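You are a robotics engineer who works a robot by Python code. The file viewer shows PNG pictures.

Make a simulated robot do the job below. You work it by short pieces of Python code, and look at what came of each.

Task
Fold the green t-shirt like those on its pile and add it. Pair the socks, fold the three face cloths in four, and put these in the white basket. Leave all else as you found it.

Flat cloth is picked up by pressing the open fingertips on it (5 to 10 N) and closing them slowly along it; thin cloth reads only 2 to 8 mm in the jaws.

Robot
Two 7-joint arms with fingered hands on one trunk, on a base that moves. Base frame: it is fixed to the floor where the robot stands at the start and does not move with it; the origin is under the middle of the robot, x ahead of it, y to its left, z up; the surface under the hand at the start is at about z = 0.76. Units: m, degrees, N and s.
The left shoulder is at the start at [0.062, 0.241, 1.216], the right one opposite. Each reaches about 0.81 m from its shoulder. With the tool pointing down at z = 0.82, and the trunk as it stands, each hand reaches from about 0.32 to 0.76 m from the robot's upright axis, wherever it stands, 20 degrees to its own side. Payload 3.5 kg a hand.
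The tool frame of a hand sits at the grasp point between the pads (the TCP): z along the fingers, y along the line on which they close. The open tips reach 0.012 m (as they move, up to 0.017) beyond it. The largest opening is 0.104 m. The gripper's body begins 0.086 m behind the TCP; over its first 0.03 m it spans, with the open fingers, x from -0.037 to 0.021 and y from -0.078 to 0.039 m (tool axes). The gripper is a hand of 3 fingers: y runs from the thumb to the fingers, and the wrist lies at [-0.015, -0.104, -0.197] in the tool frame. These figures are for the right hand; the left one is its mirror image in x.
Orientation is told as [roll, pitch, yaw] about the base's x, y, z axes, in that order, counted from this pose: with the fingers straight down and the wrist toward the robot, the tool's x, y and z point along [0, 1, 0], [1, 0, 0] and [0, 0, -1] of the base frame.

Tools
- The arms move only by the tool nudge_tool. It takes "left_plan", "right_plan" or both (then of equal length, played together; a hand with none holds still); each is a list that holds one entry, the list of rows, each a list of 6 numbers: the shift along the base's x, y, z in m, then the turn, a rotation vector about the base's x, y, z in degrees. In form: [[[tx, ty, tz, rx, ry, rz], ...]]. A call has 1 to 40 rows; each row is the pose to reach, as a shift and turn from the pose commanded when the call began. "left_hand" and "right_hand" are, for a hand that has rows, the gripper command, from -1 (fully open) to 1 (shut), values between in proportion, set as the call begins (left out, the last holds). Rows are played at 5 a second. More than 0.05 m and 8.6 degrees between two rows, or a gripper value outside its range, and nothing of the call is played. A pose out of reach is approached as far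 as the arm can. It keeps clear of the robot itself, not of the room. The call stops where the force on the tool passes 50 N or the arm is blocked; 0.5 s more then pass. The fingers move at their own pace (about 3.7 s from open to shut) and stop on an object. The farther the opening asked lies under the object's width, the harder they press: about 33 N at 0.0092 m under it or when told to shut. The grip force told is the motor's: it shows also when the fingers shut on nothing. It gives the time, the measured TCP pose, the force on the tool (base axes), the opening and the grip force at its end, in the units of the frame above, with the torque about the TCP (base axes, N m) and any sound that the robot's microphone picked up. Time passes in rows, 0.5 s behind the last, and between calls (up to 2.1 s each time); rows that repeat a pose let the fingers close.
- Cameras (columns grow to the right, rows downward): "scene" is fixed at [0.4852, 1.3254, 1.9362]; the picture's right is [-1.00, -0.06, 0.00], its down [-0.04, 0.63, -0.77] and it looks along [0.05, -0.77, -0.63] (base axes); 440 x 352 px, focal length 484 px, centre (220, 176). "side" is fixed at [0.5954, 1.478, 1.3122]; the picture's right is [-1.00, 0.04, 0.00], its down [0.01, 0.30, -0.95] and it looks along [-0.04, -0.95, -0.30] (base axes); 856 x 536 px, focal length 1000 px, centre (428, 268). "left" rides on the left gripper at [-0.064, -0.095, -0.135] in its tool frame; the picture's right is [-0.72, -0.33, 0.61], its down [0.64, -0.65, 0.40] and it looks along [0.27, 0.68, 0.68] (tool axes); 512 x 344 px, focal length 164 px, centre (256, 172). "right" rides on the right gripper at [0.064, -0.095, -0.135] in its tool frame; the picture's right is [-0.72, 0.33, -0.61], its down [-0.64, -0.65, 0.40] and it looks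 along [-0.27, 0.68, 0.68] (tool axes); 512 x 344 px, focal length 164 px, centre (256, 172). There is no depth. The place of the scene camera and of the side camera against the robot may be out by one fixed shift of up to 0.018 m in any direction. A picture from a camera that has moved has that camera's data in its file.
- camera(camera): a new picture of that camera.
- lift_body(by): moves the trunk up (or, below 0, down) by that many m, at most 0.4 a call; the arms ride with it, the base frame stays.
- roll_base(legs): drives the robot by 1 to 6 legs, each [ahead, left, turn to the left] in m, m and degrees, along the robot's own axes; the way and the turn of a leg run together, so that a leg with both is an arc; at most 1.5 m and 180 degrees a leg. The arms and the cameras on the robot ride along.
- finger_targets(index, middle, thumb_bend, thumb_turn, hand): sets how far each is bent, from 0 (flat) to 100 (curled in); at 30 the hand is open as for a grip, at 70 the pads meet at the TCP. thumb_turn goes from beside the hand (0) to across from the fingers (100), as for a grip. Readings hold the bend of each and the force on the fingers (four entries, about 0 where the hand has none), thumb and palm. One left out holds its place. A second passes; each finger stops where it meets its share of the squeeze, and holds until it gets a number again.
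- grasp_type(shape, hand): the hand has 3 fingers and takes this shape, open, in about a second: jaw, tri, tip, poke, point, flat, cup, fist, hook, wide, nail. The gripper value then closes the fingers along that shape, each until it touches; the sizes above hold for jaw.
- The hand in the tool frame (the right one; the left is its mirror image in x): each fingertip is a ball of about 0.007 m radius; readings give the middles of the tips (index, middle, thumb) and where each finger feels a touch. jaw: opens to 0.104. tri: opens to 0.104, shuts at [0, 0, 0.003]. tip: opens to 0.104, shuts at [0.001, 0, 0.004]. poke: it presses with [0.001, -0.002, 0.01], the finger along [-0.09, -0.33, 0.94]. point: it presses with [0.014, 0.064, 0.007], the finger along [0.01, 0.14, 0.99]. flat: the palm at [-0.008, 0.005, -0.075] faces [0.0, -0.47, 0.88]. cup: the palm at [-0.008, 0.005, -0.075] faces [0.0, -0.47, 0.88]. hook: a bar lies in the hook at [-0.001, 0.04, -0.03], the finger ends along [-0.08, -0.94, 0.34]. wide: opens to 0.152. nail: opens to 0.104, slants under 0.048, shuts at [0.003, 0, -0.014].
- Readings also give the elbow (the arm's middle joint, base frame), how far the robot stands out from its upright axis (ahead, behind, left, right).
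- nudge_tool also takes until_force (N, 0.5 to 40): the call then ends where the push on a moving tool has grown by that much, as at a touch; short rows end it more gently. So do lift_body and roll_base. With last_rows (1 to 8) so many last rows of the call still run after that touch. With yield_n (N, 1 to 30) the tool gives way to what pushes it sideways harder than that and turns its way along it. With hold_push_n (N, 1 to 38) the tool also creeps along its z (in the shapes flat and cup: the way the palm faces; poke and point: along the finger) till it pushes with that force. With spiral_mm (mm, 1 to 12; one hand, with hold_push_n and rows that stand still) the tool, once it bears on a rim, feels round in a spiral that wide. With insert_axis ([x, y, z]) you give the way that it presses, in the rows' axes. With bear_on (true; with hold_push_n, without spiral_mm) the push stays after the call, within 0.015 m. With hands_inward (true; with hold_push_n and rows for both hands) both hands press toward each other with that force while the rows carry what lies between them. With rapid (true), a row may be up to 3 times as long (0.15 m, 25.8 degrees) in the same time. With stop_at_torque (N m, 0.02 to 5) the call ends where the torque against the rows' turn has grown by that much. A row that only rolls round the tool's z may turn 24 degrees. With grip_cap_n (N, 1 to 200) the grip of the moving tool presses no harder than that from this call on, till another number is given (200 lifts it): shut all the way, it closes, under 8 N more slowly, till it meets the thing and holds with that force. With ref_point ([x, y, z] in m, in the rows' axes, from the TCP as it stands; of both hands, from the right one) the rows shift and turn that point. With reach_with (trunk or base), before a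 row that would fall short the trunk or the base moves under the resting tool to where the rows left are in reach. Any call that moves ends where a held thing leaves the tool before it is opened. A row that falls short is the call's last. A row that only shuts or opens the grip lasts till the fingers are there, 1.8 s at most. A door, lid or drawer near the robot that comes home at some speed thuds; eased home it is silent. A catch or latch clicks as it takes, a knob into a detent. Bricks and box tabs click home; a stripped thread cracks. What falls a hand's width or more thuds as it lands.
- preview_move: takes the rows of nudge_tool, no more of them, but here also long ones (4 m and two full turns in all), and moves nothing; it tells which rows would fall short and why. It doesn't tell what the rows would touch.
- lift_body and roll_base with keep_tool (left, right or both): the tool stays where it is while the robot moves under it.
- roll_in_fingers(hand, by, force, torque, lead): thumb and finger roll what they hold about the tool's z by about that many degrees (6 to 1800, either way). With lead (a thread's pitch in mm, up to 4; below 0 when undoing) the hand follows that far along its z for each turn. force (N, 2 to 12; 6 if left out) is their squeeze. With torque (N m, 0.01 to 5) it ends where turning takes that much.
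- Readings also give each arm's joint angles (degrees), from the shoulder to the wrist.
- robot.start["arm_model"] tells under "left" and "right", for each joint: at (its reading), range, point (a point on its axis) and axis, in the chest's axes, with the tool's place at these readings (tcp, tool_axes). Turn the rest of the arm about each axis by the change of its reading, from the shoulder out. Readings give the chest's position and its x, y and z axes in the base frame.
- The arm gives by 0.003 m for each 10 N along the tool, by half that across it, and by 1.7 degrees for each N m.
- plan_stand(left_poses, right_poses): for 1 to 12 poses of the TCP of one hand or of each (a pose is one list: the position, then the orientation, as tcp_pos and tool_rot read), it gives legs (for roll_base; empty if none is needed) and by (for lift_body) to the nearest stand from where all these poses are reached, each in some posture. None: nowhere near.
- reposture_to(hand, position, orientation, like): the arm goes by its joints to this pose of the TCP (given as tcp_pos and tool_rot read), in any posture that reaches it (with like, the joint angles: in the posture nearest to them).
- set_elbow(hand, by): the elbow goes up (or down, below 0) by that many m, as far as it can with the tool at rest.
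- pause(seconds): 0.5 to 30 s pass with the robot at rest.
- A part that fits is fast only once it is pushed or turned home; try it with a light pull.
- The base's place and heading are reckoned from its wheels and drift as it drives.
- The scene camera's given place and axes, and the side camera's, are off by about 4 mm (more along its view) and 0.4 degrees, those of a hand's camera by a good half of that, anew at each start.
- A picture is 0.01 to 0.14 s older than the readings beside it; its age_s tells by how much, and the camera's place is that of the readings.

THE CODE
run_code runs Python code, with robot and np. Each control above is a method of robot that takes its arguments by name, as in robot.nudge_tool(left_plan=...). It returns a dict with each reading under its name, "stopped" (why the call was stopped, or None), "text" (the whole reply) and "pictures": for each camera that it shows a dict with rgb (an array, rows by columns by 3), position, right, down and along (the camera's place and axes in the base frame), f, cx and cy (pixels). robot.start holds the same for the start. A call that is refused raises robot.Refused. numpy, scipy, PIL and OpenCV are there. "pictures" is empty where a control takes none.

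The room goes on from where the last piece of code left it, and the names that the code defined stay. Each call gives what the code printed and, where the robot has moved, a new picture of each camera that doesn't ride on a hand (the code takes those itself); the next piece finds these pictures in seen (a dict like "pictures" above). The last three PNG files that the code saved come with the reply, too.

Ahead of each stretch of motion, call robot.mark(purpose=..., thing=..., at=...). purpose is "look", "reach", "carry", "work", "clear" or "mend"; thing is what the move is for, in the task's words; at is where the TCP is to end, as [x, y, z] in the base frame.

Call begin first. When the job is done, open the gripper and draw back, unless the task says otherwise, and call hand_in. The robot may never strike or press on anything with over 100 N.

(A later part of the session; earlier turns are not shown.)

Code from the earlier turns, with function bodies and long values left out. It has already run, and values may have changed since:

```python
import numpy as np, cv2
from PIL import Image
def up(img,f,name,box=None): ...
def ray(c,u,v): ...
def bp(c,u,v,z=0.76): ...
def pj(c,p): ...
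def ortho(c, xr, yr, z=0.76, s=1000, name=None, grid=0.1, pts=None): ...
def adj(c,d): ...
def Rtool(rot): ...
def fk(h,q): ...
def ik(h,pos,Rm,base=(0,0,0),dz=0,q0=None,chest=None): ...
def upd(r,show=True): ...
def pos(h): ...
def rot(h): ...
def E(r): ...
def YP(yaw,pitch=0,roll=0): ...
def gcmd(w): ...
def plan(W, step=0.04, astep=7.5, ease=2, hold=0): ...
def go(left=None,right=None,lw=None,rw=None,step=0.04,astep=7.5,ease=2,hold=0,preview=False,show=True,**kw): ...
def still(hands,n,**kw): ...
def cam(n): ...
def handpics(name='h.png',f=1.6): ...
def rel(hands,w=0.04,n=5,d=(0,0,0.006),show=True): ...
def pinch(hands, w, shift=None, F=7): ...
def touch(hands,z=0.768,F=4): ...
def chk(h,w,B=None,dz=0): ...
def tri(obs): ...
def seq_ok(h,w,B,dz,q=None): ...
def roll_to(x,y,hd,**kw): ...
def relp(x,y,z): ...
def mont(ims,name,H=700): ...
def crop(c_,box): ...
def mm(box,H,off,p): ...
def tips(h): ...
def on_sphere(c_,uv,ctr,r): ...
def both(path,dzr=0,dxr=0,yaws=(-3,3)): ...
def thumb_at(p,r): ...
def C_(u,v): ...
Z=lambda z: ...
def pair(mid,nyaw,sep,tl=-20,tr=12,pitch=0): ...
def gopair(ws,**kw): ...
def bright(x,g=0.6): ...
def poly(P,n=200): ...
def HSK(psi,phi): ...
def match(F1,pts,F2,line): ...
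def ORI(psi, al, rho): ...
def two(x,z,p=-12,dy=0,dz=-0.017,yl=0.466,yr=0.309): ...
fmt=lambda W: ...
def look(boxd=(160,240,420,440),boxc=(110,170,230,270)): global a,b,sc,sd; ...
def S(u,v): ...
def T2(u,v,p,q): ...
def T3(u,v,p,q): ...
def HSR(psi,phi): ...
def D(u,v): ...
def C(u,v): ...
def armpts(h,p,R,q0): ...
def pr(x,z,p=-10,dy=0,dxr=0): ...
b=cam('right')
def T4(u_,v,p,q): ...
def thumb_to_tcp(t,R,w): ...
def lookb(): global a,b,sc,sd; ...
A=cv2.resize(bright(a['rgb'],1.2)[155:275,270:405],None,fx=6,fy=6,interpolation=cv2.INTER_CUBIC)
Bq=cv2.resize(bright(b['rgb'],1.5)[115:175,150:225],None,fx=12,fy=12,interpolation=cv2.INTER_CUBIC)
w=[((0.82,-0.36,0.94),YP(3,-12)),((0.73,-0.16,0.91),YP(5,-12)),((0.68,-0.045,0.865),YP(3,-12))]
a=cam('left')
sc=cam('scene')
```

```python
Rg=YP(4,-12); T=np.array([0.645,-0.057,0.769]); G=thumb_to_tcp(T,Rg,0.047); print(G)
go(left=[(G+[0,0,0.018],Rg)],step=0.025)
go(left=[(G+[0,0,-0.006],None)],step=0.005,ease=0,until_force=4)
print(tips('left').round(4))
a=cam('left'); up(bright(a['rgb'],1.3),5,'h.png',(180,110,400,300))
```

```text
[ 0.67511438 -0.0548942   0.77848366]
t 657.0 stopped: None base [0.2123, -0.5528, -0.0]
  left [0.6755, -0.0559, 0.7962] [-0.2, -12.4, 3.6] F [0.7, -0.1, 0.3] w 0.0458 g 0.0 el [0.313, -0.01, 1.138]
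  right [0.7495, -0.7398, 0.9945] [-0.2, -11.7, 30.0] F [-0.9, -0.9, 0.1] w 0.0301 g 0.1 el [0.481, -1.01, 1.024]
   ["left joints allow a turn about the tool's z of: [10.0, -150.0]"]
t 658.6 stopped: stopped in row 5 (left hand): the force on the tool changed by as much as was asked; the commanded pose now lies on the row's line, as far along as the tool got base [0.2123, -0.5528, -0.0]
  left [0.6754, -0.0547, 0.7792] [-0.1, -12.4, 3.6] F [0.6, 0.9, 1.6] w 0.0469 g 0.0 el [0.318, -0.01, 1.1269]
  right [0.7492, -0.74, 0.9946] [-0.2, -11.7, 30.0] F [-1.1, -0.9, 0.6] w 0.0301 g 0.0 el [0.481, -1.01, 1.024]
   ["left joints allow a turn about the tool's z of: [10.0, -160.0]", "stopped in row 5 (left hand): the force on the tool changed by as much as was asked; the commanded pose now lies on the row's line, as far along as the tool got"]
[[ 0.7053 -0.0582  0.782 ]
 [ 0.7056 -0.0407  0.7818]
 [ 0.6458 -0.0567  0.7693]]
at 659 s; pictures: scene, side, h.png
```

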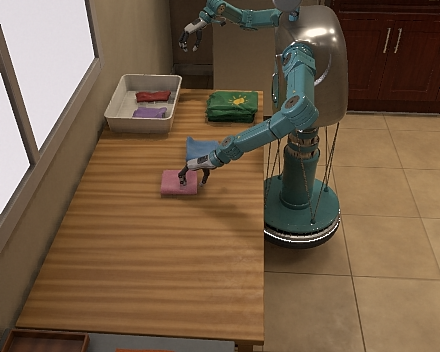

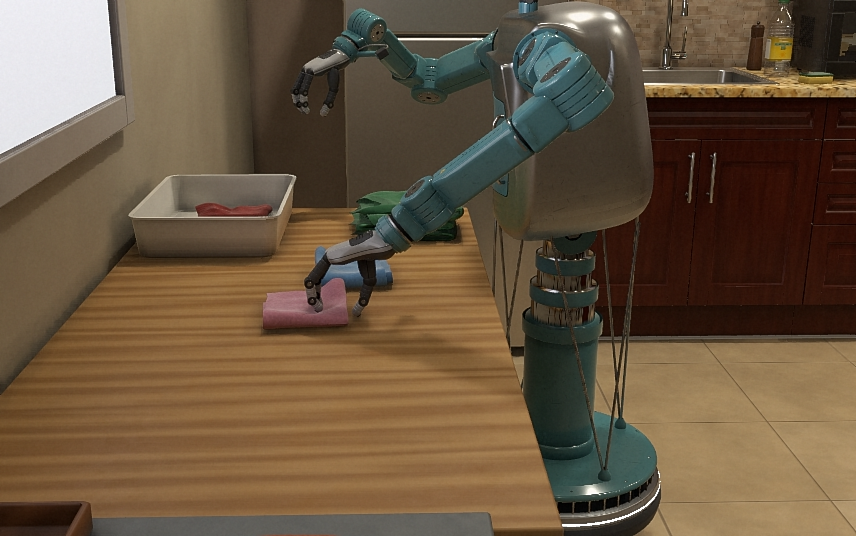

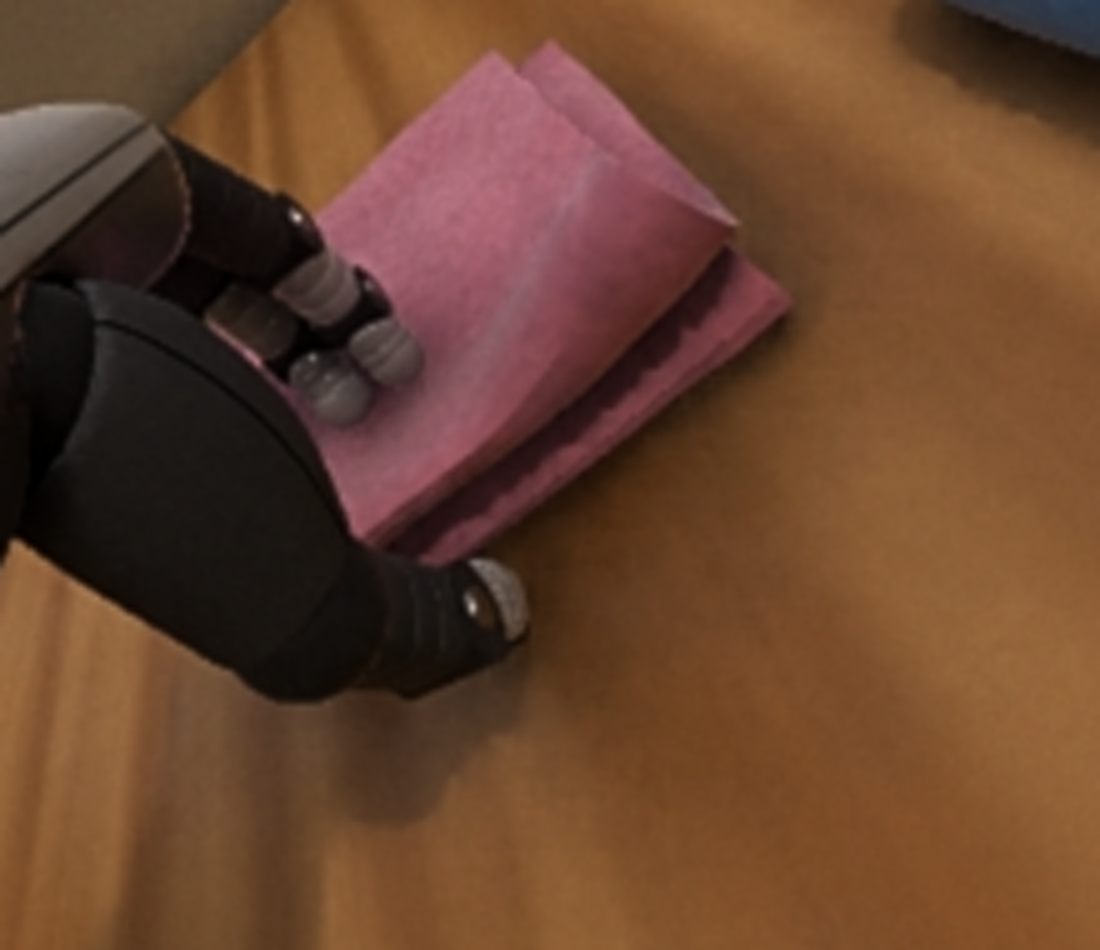

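```python
hd=np.array([np.cos(np.radians(4)),np.sin(np.radians(4)),0])
pinch(['left'],0.047,{'left':tuple(hd*0.016)},F=5)
p=pos('left')
robot.mark(purpose='carry',thing='pink face cloth',at=[0.878,-0.51,0.812])
go(left=[(p+[0.003,0,0.02],None),(p+[0.012,0,0.05],YP(4,-18))],step=0.01)
sd=cam('side'); a=cam('left'); up(bright(sd['rgb'],1.5),6,'sd.png',(240,220,400,345)); up(bright(a['rgb'],1.4),5,'h.png',(180,110,400,300))
```

```text
t 661.3 stopped: None base [0.2123, -0.5527, -0.0]
  left [0.6908, -0.053, 0.7813] [0.0, -12.5, 3.6] F [0.1, 1.1, 5.2] w 0.001 g 33.1 el [0.3249, -0.011, 1.119]
  right [0.7492, -0.7399, 0.9947] [-0.2, -11.8, 30.0] F [-1.0, -0.9, 0.4] w 0.0301 g 0.1 el [0.481, -1.01, 1.024]
   ["left joints allow a turn about the tool's z of: [0.0, -160.0]"]
t 663.0 stopped: None base [0.2123, -0.5528, -0.0]
  left [0.7029, -0.0538, 0.8285] [-0.1, -17.8, 4.3] F [1.2, 0.6, -0.7] w 0.0007 g 33.2 el [0.313, -0.01, 1.139]
  right [0.7494, -0.7398, 0.9946] [-0.2, -11.7, 30.0] F [-1.3, -0.8, 0.5] w 0.0301 g 0.2 el [0.481, -1.01, 1.024]
   ["left joints allow a turn about the tool's z of: [10.0, -150.0]"]
at 663 s; pictures: scene, side, sd.png, h.png
```

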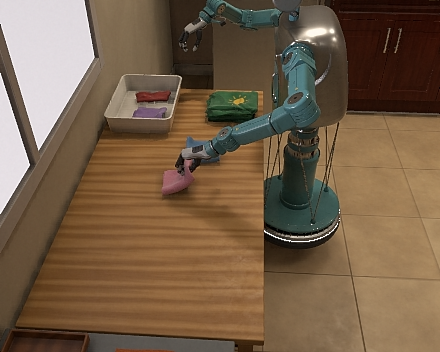

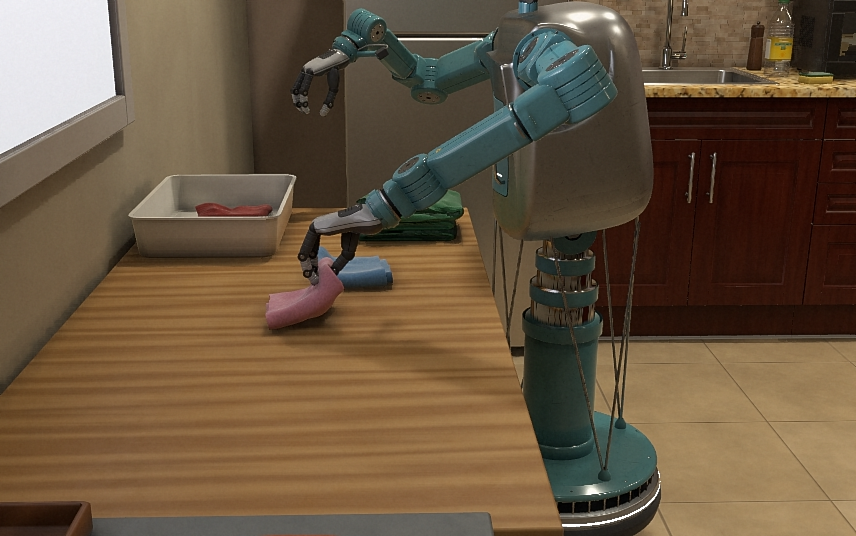

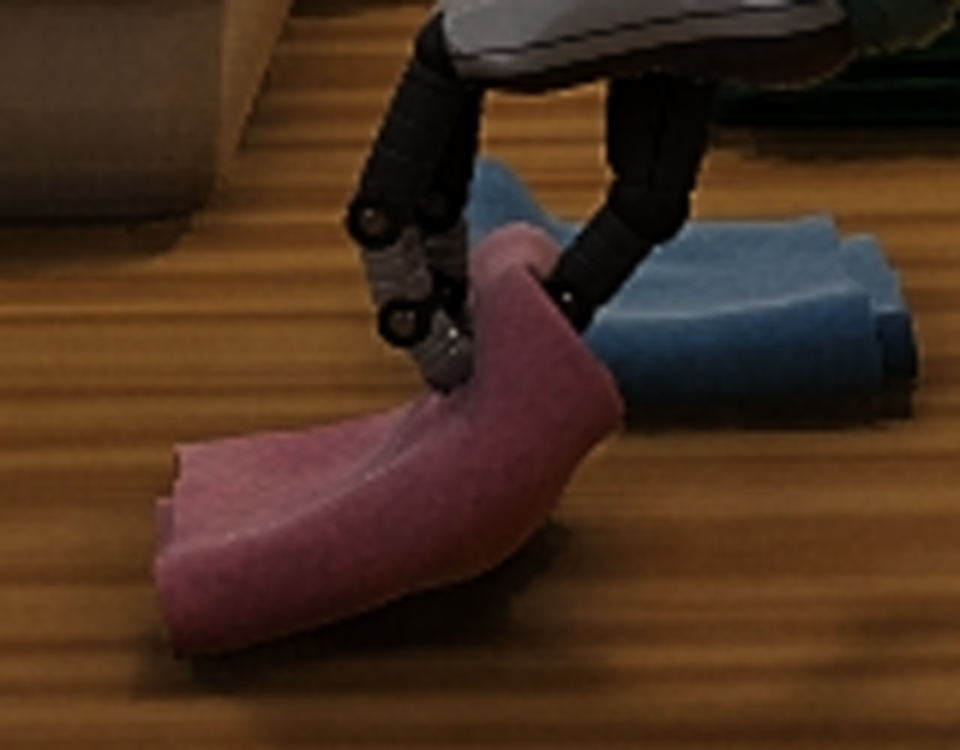

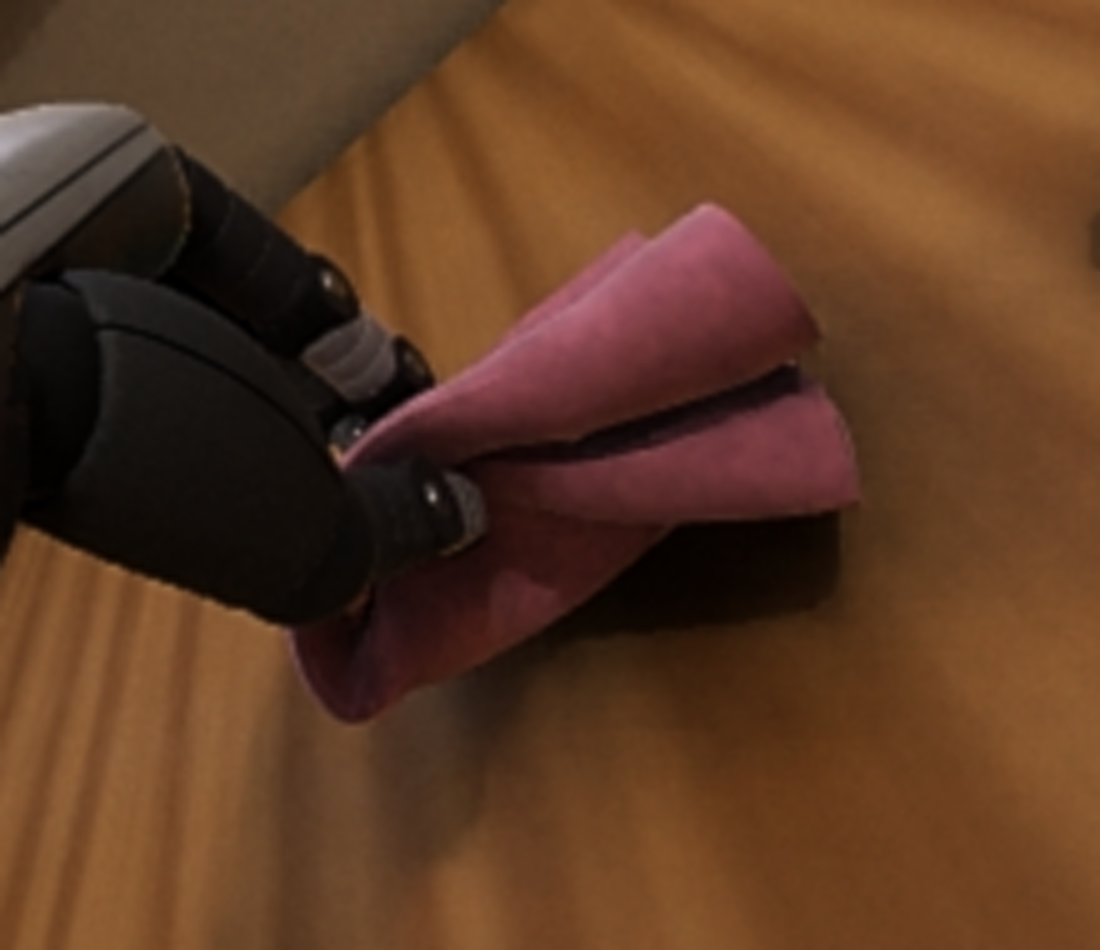

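```python
w=[((0.73,-0.054,0.87),YP(4,-24)),((0.765,-0.06,0.93),YP(4,-30)),((0.81,-0.16,1.0),YP(3,-34)),((0.88,-0.36,1.02),YP(3,-36)),((0.955,-0.50,1.005),YP(3,-38)),((0.98,-0.523,0.947),YP(3,-40))]
chk('left',w,dz=-0.08)
go(left=w,preview=True,step=0.024)
```

```text
left [ 0.73  -0.054  0.87 ] [  0. -24.   4.] [ 48.  90. -66. 104.  15. -18.  78.] 0.0 [ 0.3  -0.01  1.12]
left [ 0.765 -0.06   0.93 ] [  0. -30.   4.] [ 53.  88. -62. 104.  22. -21.  70.] 0.0 [ 0.31 -0.01  1.12]
left [ 0.81 -0.16  1.  ] [  0. -34.   3.] [ 65.  76. -59. 112.  26. -42.  63.] 0.0 [ 0.36 -0.03  1.1 ]
left [ 0.88 -0.36  1.02] [  0. -36.   3.] [ 76.  40. -65. 103.  12. -68.  66.] 0.0 [ 0.51 -0.14  1.06]
left [ 0.955 -0.5    1.005] [  0. -38.   3.] [ 81.  10. -70.  69.   2. -62.  71.] 0.0 [ 0.57 -0.29  1.06]
left [ 0.98  -0.523  0.947] [  0. -40.   3.] [ 78.   1. -74.  50.  -8. -51.  80.] 0.0 [ 0.56 -0.33  1.04]
31 rows every row is in reach
left fingertips at the last pose, as now bent (base frame): [[0.989, -0.529, 0.948], [0.988, -0.515, 0.949], [0.974, -0.524, 0.938]]
at 663 s; pictures: scene, side
```

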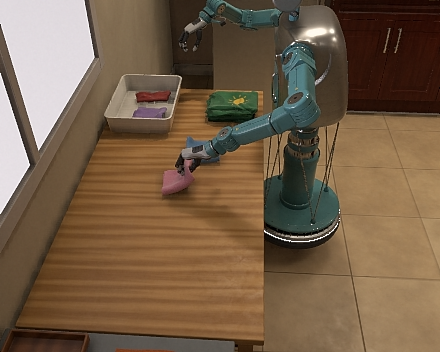

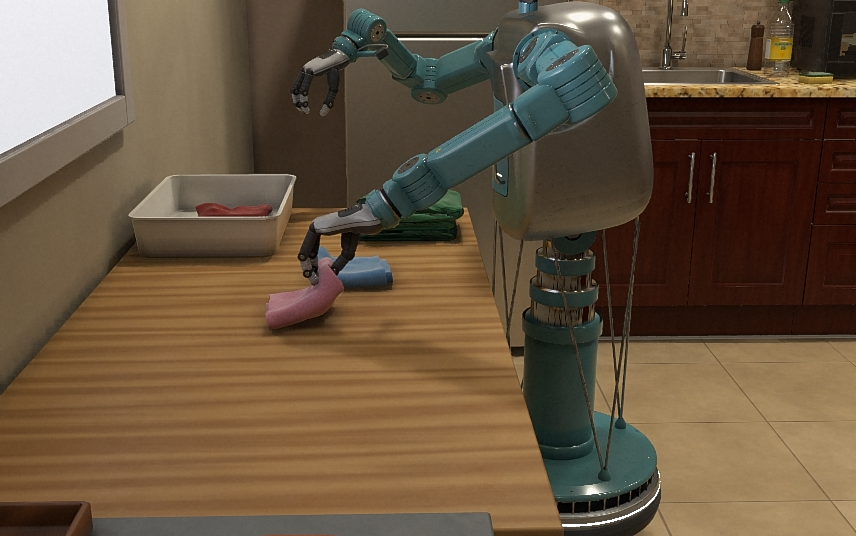

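```python
go(left=w,step=0.024,ease=3,hold=1)
lookb()
A=cv2.resize(bright(a['rgb'],1.2)[140:310,220:420],None,fx=4.5,fy=4.5,interpolation=cv2.INTER_CUBIC); Bq=cv2.resize(bright(b['rgb'],1.5)[90:175,160:270],None,fx=9,fy=9,interpolation=cv2.INTER_CUBIC)
Image.fromarray(np.concatenate([A,Bq],1)).save('h.png')
```

```text
t 669.9 stopped: None base [0.2123, -0.5528, -0.0]
  left [0.9801, -0.523, 0.9473] [0.5, -40.0, 2.3] F [1.6, 0.8, -0.7] w 0.0003 g 33.2 el [0.581, -0.315, 1.016]
  right [0.7495, -0.7397, 0.9946] [-0.2, -11.7, 30.0] F [-1.1, -1.0, 0.5] w 0.0301 g 0.0 el [0.481, -1.01, 1.024]
   ["left joints allow a turn about the tool's z of: [50.0, -50.0]"]
at 670 s; pictures: scene, side, sd.png, sc.png, h.png
```

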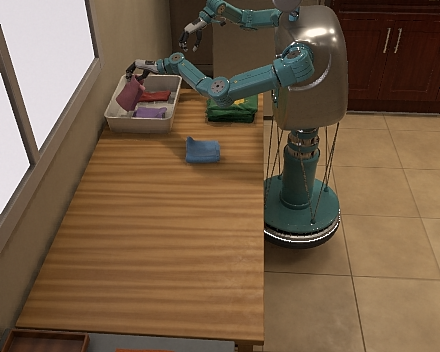

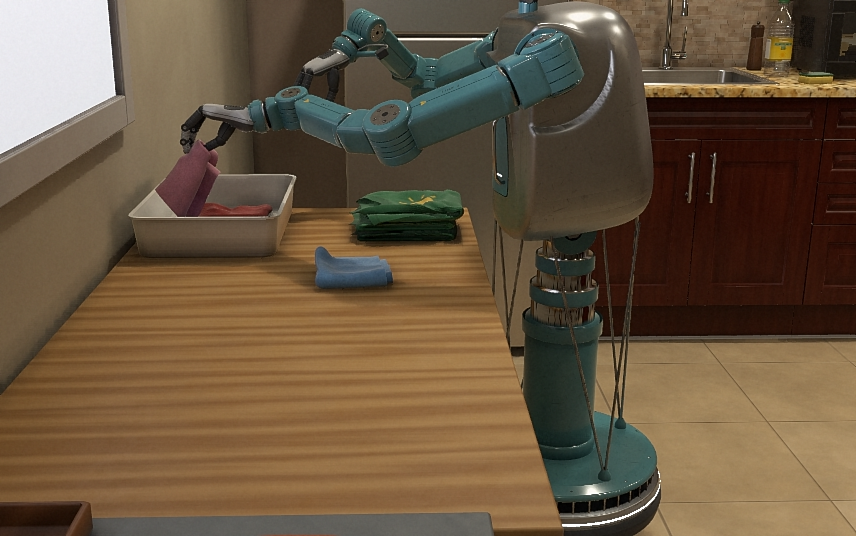

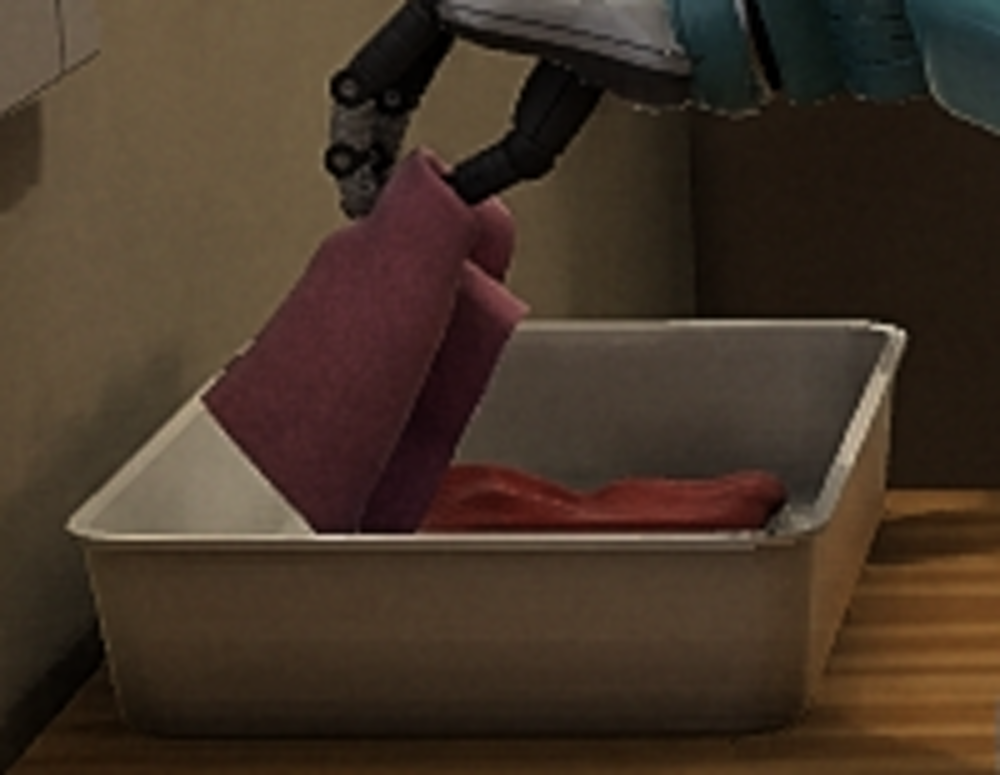

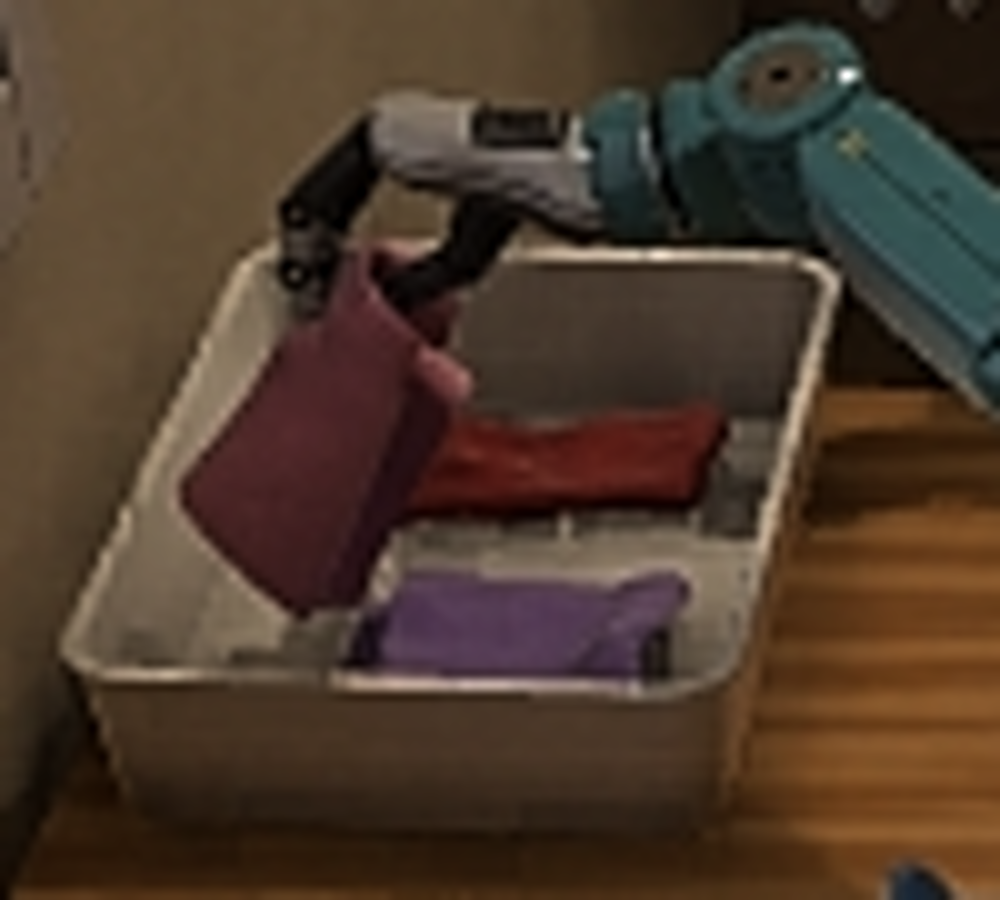

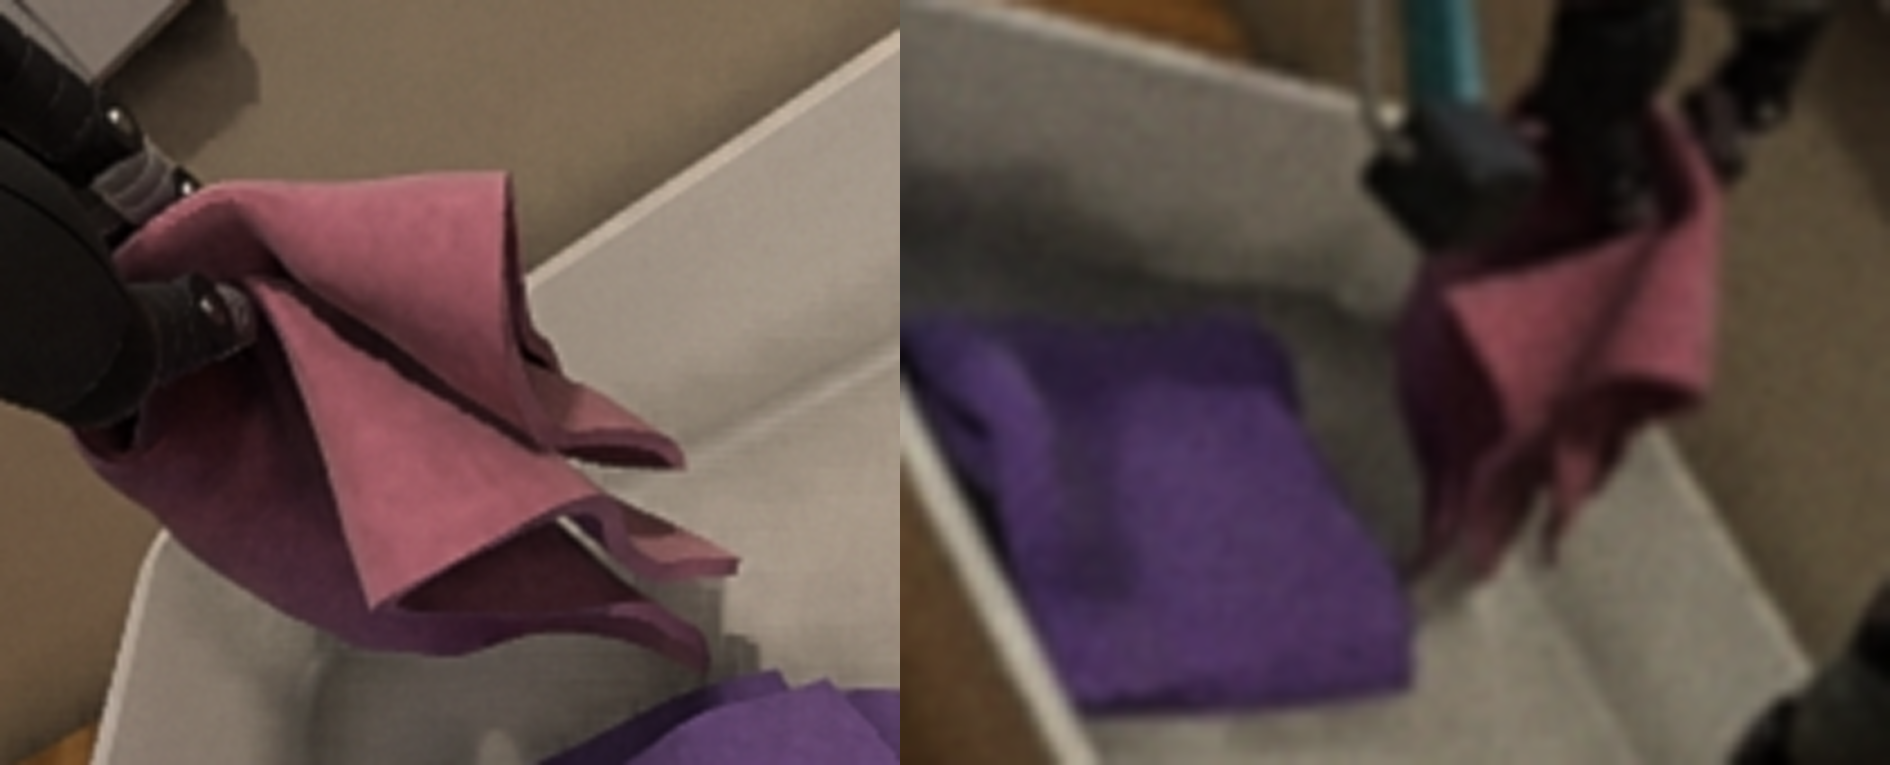

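```python
def T5(u_,v,p,q): return tri([(a,(220+u_/4.5,140+v/4.5)),(b,(160+(p-900)/9,90+q/9))])
for nm,t in [('c4',(708,672,1410,582)),('c3',(738,568,1470,582)),('c2',(683,466,1548,562)),('lowfold',(372,610,1447,294))]: print(nm,T5(*t))
print('spine low',tri([(sc,(98+305/10,50+618/10)),(a,(220+400/4.5,140+652/4.5))]))
print('spine far',tri([(sc,(98+182/10,50+492/10)),(sd,(115+202/5,110+400/5))]))
print('purple top',tri([(a,(220+828/4.5,140+682/4.5)),(b,(160+(1412-900)/9,90+625/9))]))
```

```text
c4 (array([ 0.9871, -0.5479,  0.785 ]), [np.float64(1.8), np.float64(0.5)])
c3 (array([ 0.9729, -0.5721,  0.8213]), [np.float64(4.1), np.float64(1.2)])
c2 (array([ 0.9866, -0.5782,  0.8397]), [np.float64(1.1), np.float64(0.3)])
lowfold (array([ 0.9162, -0.5356,  0.9078]), [np.float64(2.1), np.float64(0.6)])
spine low (array([ 1.0019, -0.4805,  0.8164]), [np.float64(0.1), np.float64(0.3)])
spine far (array([ 1.0454, -0.4721,  0.8831]), [np.float64(0.1), np.float64(0.2)])
purple top (array([ 0.9663, -0.5709,  0.7954]), [np.float64(3.3), np.float64(0.9)])
at 670 s; pictures: none, as the robot has not moved
```

```python
w=[((0.975,-0.522,0.937),YP(3,-40)),((0.955,-0.517,0.921),YP(3,-38)),((0.928,-0.511,0.90),YP(2,-33)),((0.903,-0.507,0.868),YP(1,-25))]
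go(left=w,step=0.011,astep=4)
lookb()
A=cv2.resize(bright(a['rgb'],1.2)[120:290,220:420],None,fx=4.5,fy=4.5,interpolation=cv2.INTER_CUBIC); Bq=cv2.resize(bright(b['rgb'],1.5)[95:180,145:255],None,fx=9,fy=9,interpolation=cv2.INTER_CUBIC)
Image.fromarray(np.concatenate([A,Bq],1)).save('h.png')
```

```text
t 673.0 stopped: None base [0.2123, -0.5528, -0.0]
  left [0.9032, -0.5066, 0.8683] [-0.3, -24.9, 1.6] F [1.3, 0.4, -0.7] w 0.0 g 33.2 el [0.558, -0.272, 0.979]
  right [0.7495, -0.7398, 0.9945] [-0.2, -11.7, 30.0] F [-1.3, -0.9, 0.6] w 0.0301 g 0.0 el [0.481, -1.01, 1.024]
   ["left joints allow a turn about the tool's z of: [60.0, -80.0]"]
at 673 s; pictures: scene, side, sd.png, sc.png, h.png
```

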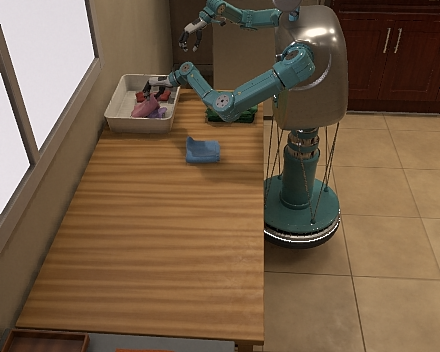

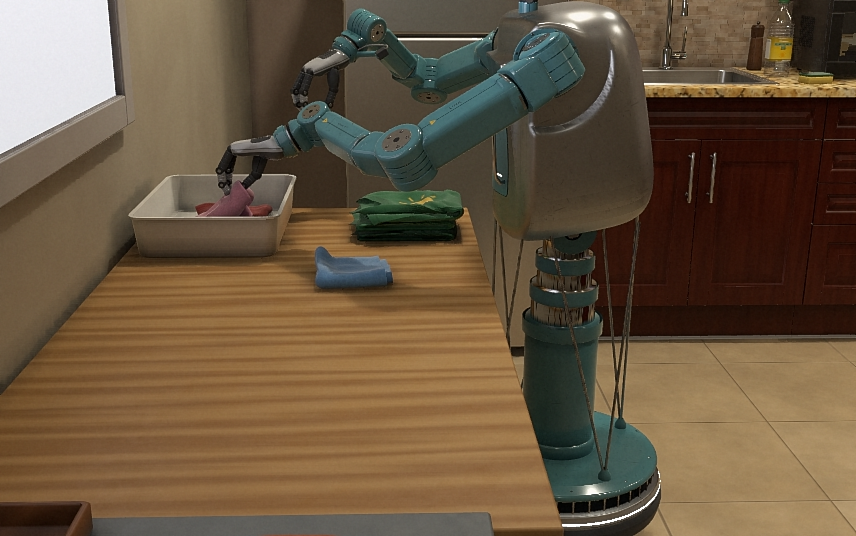

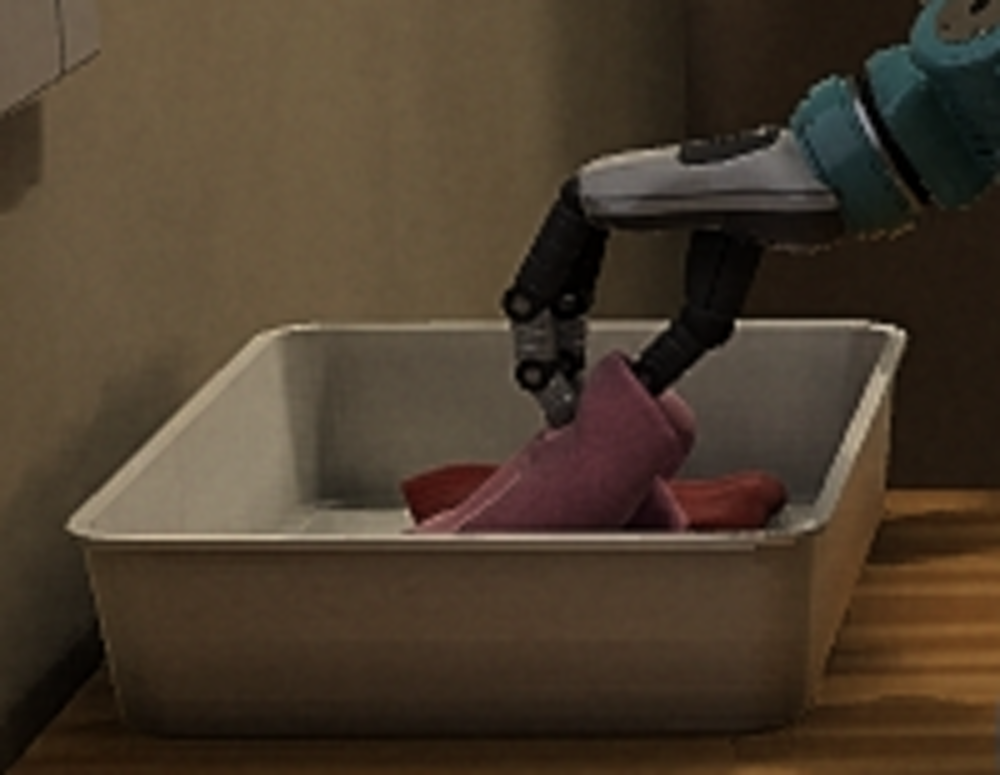

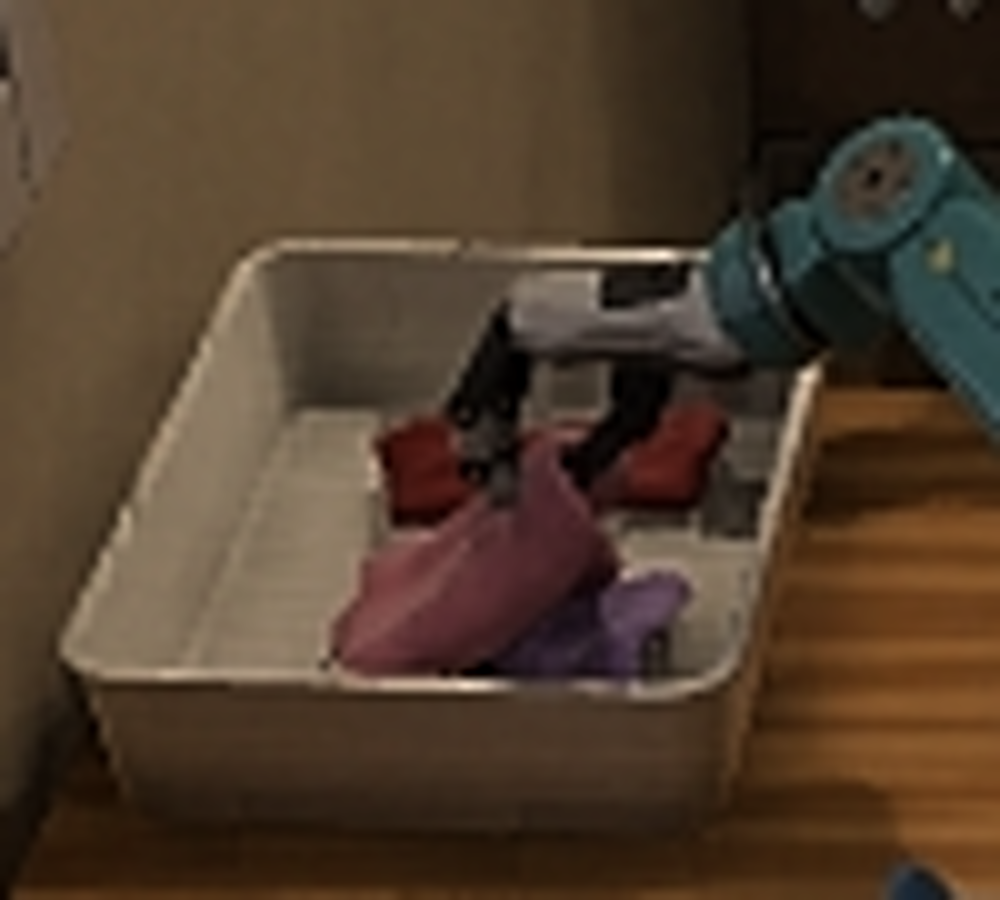

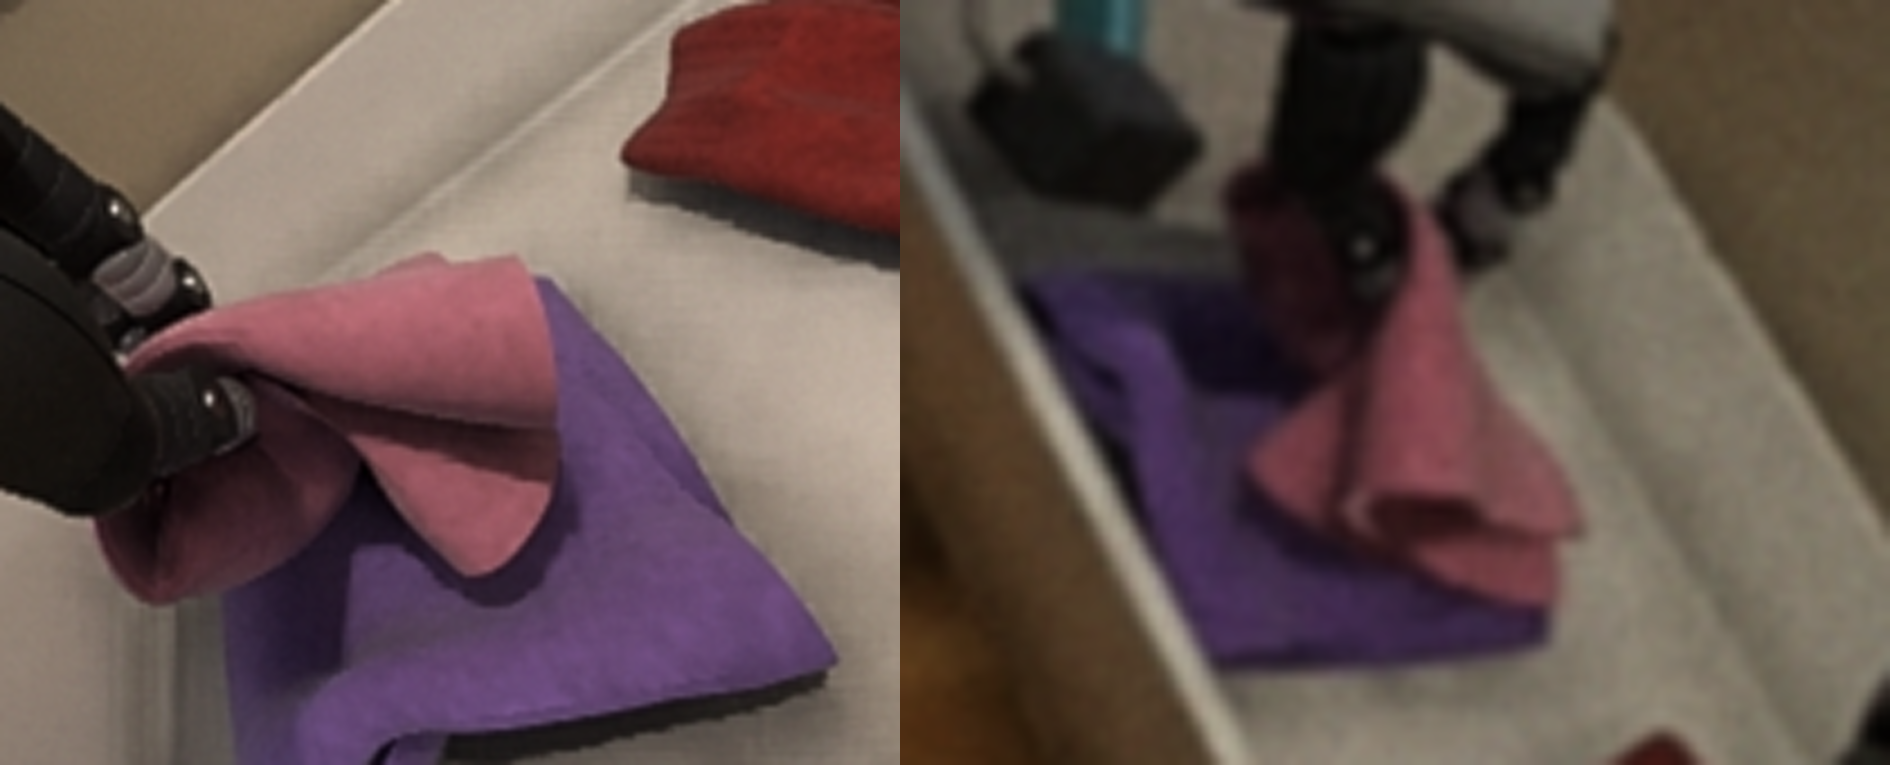

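```python
def T6(u_,v,p,q): return tri([(a,(220+u_/4.5,120+v/4.5)),(b,(145+(p-900)/9,95+q/9))])
print('lowfold tip',T6(478,577,1248,468),tri([(a,(220+478/4.5,120+577/4.5)),(sd,(115+690/5,110+535/5))]))
print('upfold low',T6(556,428,1345,510)); print('upfold top',T6(518,257,1465,495)); print('c1',T6(430,253,1585,528)); print('closed corner',T6(150,603,1232,185))
print('shadow',bp(a,220+490/4.5,120+605/4.5,0.785))
```

```text
lowfold tip (array([ 0.8667, -0.5314,  0.8101]), [np.float64(1.3), np.float64(0.4)]) (array([ 0.8666, -0.5319,  0.8115]), [np.float64(0.3), np.float64(0.1)])
upfold low (array([ 0.8654, -0.564 ,  0.8357]), [np.float64(0.8), np.float64(0.3)])
upfold top (array([ 0.8796, -0.5785,  0.8606]), [np.float64(0.2), np.float64(0.1)])
c1 (array([ 0.9721, -0.5625,  0.8116]), [np.float64(0.8), np.float64(0.4)])
closed corner (array([ 0.8337, -0.5089,  0.887 ]), [np.float64(2.7), np.float64(0.8)])
shadow [ 0.87907661 -0.52381023  0.785     ]
at 673 s; pictures: none, as the robot has not moved
```

```python
go(left=[((0.897,-0.528,0.862),YP(4,-20,-24))],step=0.008,astep=4)
def lookz():
    lookb()
    A=cv2.resize(bright(a['rgb'],1.2)[120:290,220:420],None,fx=4.5,fy=4.5,interpolation=cv2.INTER_CUBIC); Bq=cv2.resize(bright(b['rgb'],1.5)[95:180,145:255],None,fx=9,fy=9,interpolation=cv2.INTER_CUBIC)
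    Image.fromarray(np.concatenate([A,Bq],1)).save('h.png')
lookz()
```

```text
t 674.9 stopped: None base [0.2123, -0.5528, -0.0]
  left [0.8968, -0.5278, 0.8615] [-23.9, -19.9, 4.0] F [0.8, 0.6, -0.8] w 0.0 g 33.2 el [0.542, -0.243, 0.963]
  right [0.7495, -0.7398, 0.9945] [-0.2, -11.7, 30.0] F [-1.0, -0.6, 0.3] w 0.0301 g 0.0 el [0.481, -1.01, 1.024]
   ["left joints allow a turn about the tool's z of: [40.0, -100.0]"]
at 675 s; pictures: scene, side, sd.png, sc.png, h.png
```

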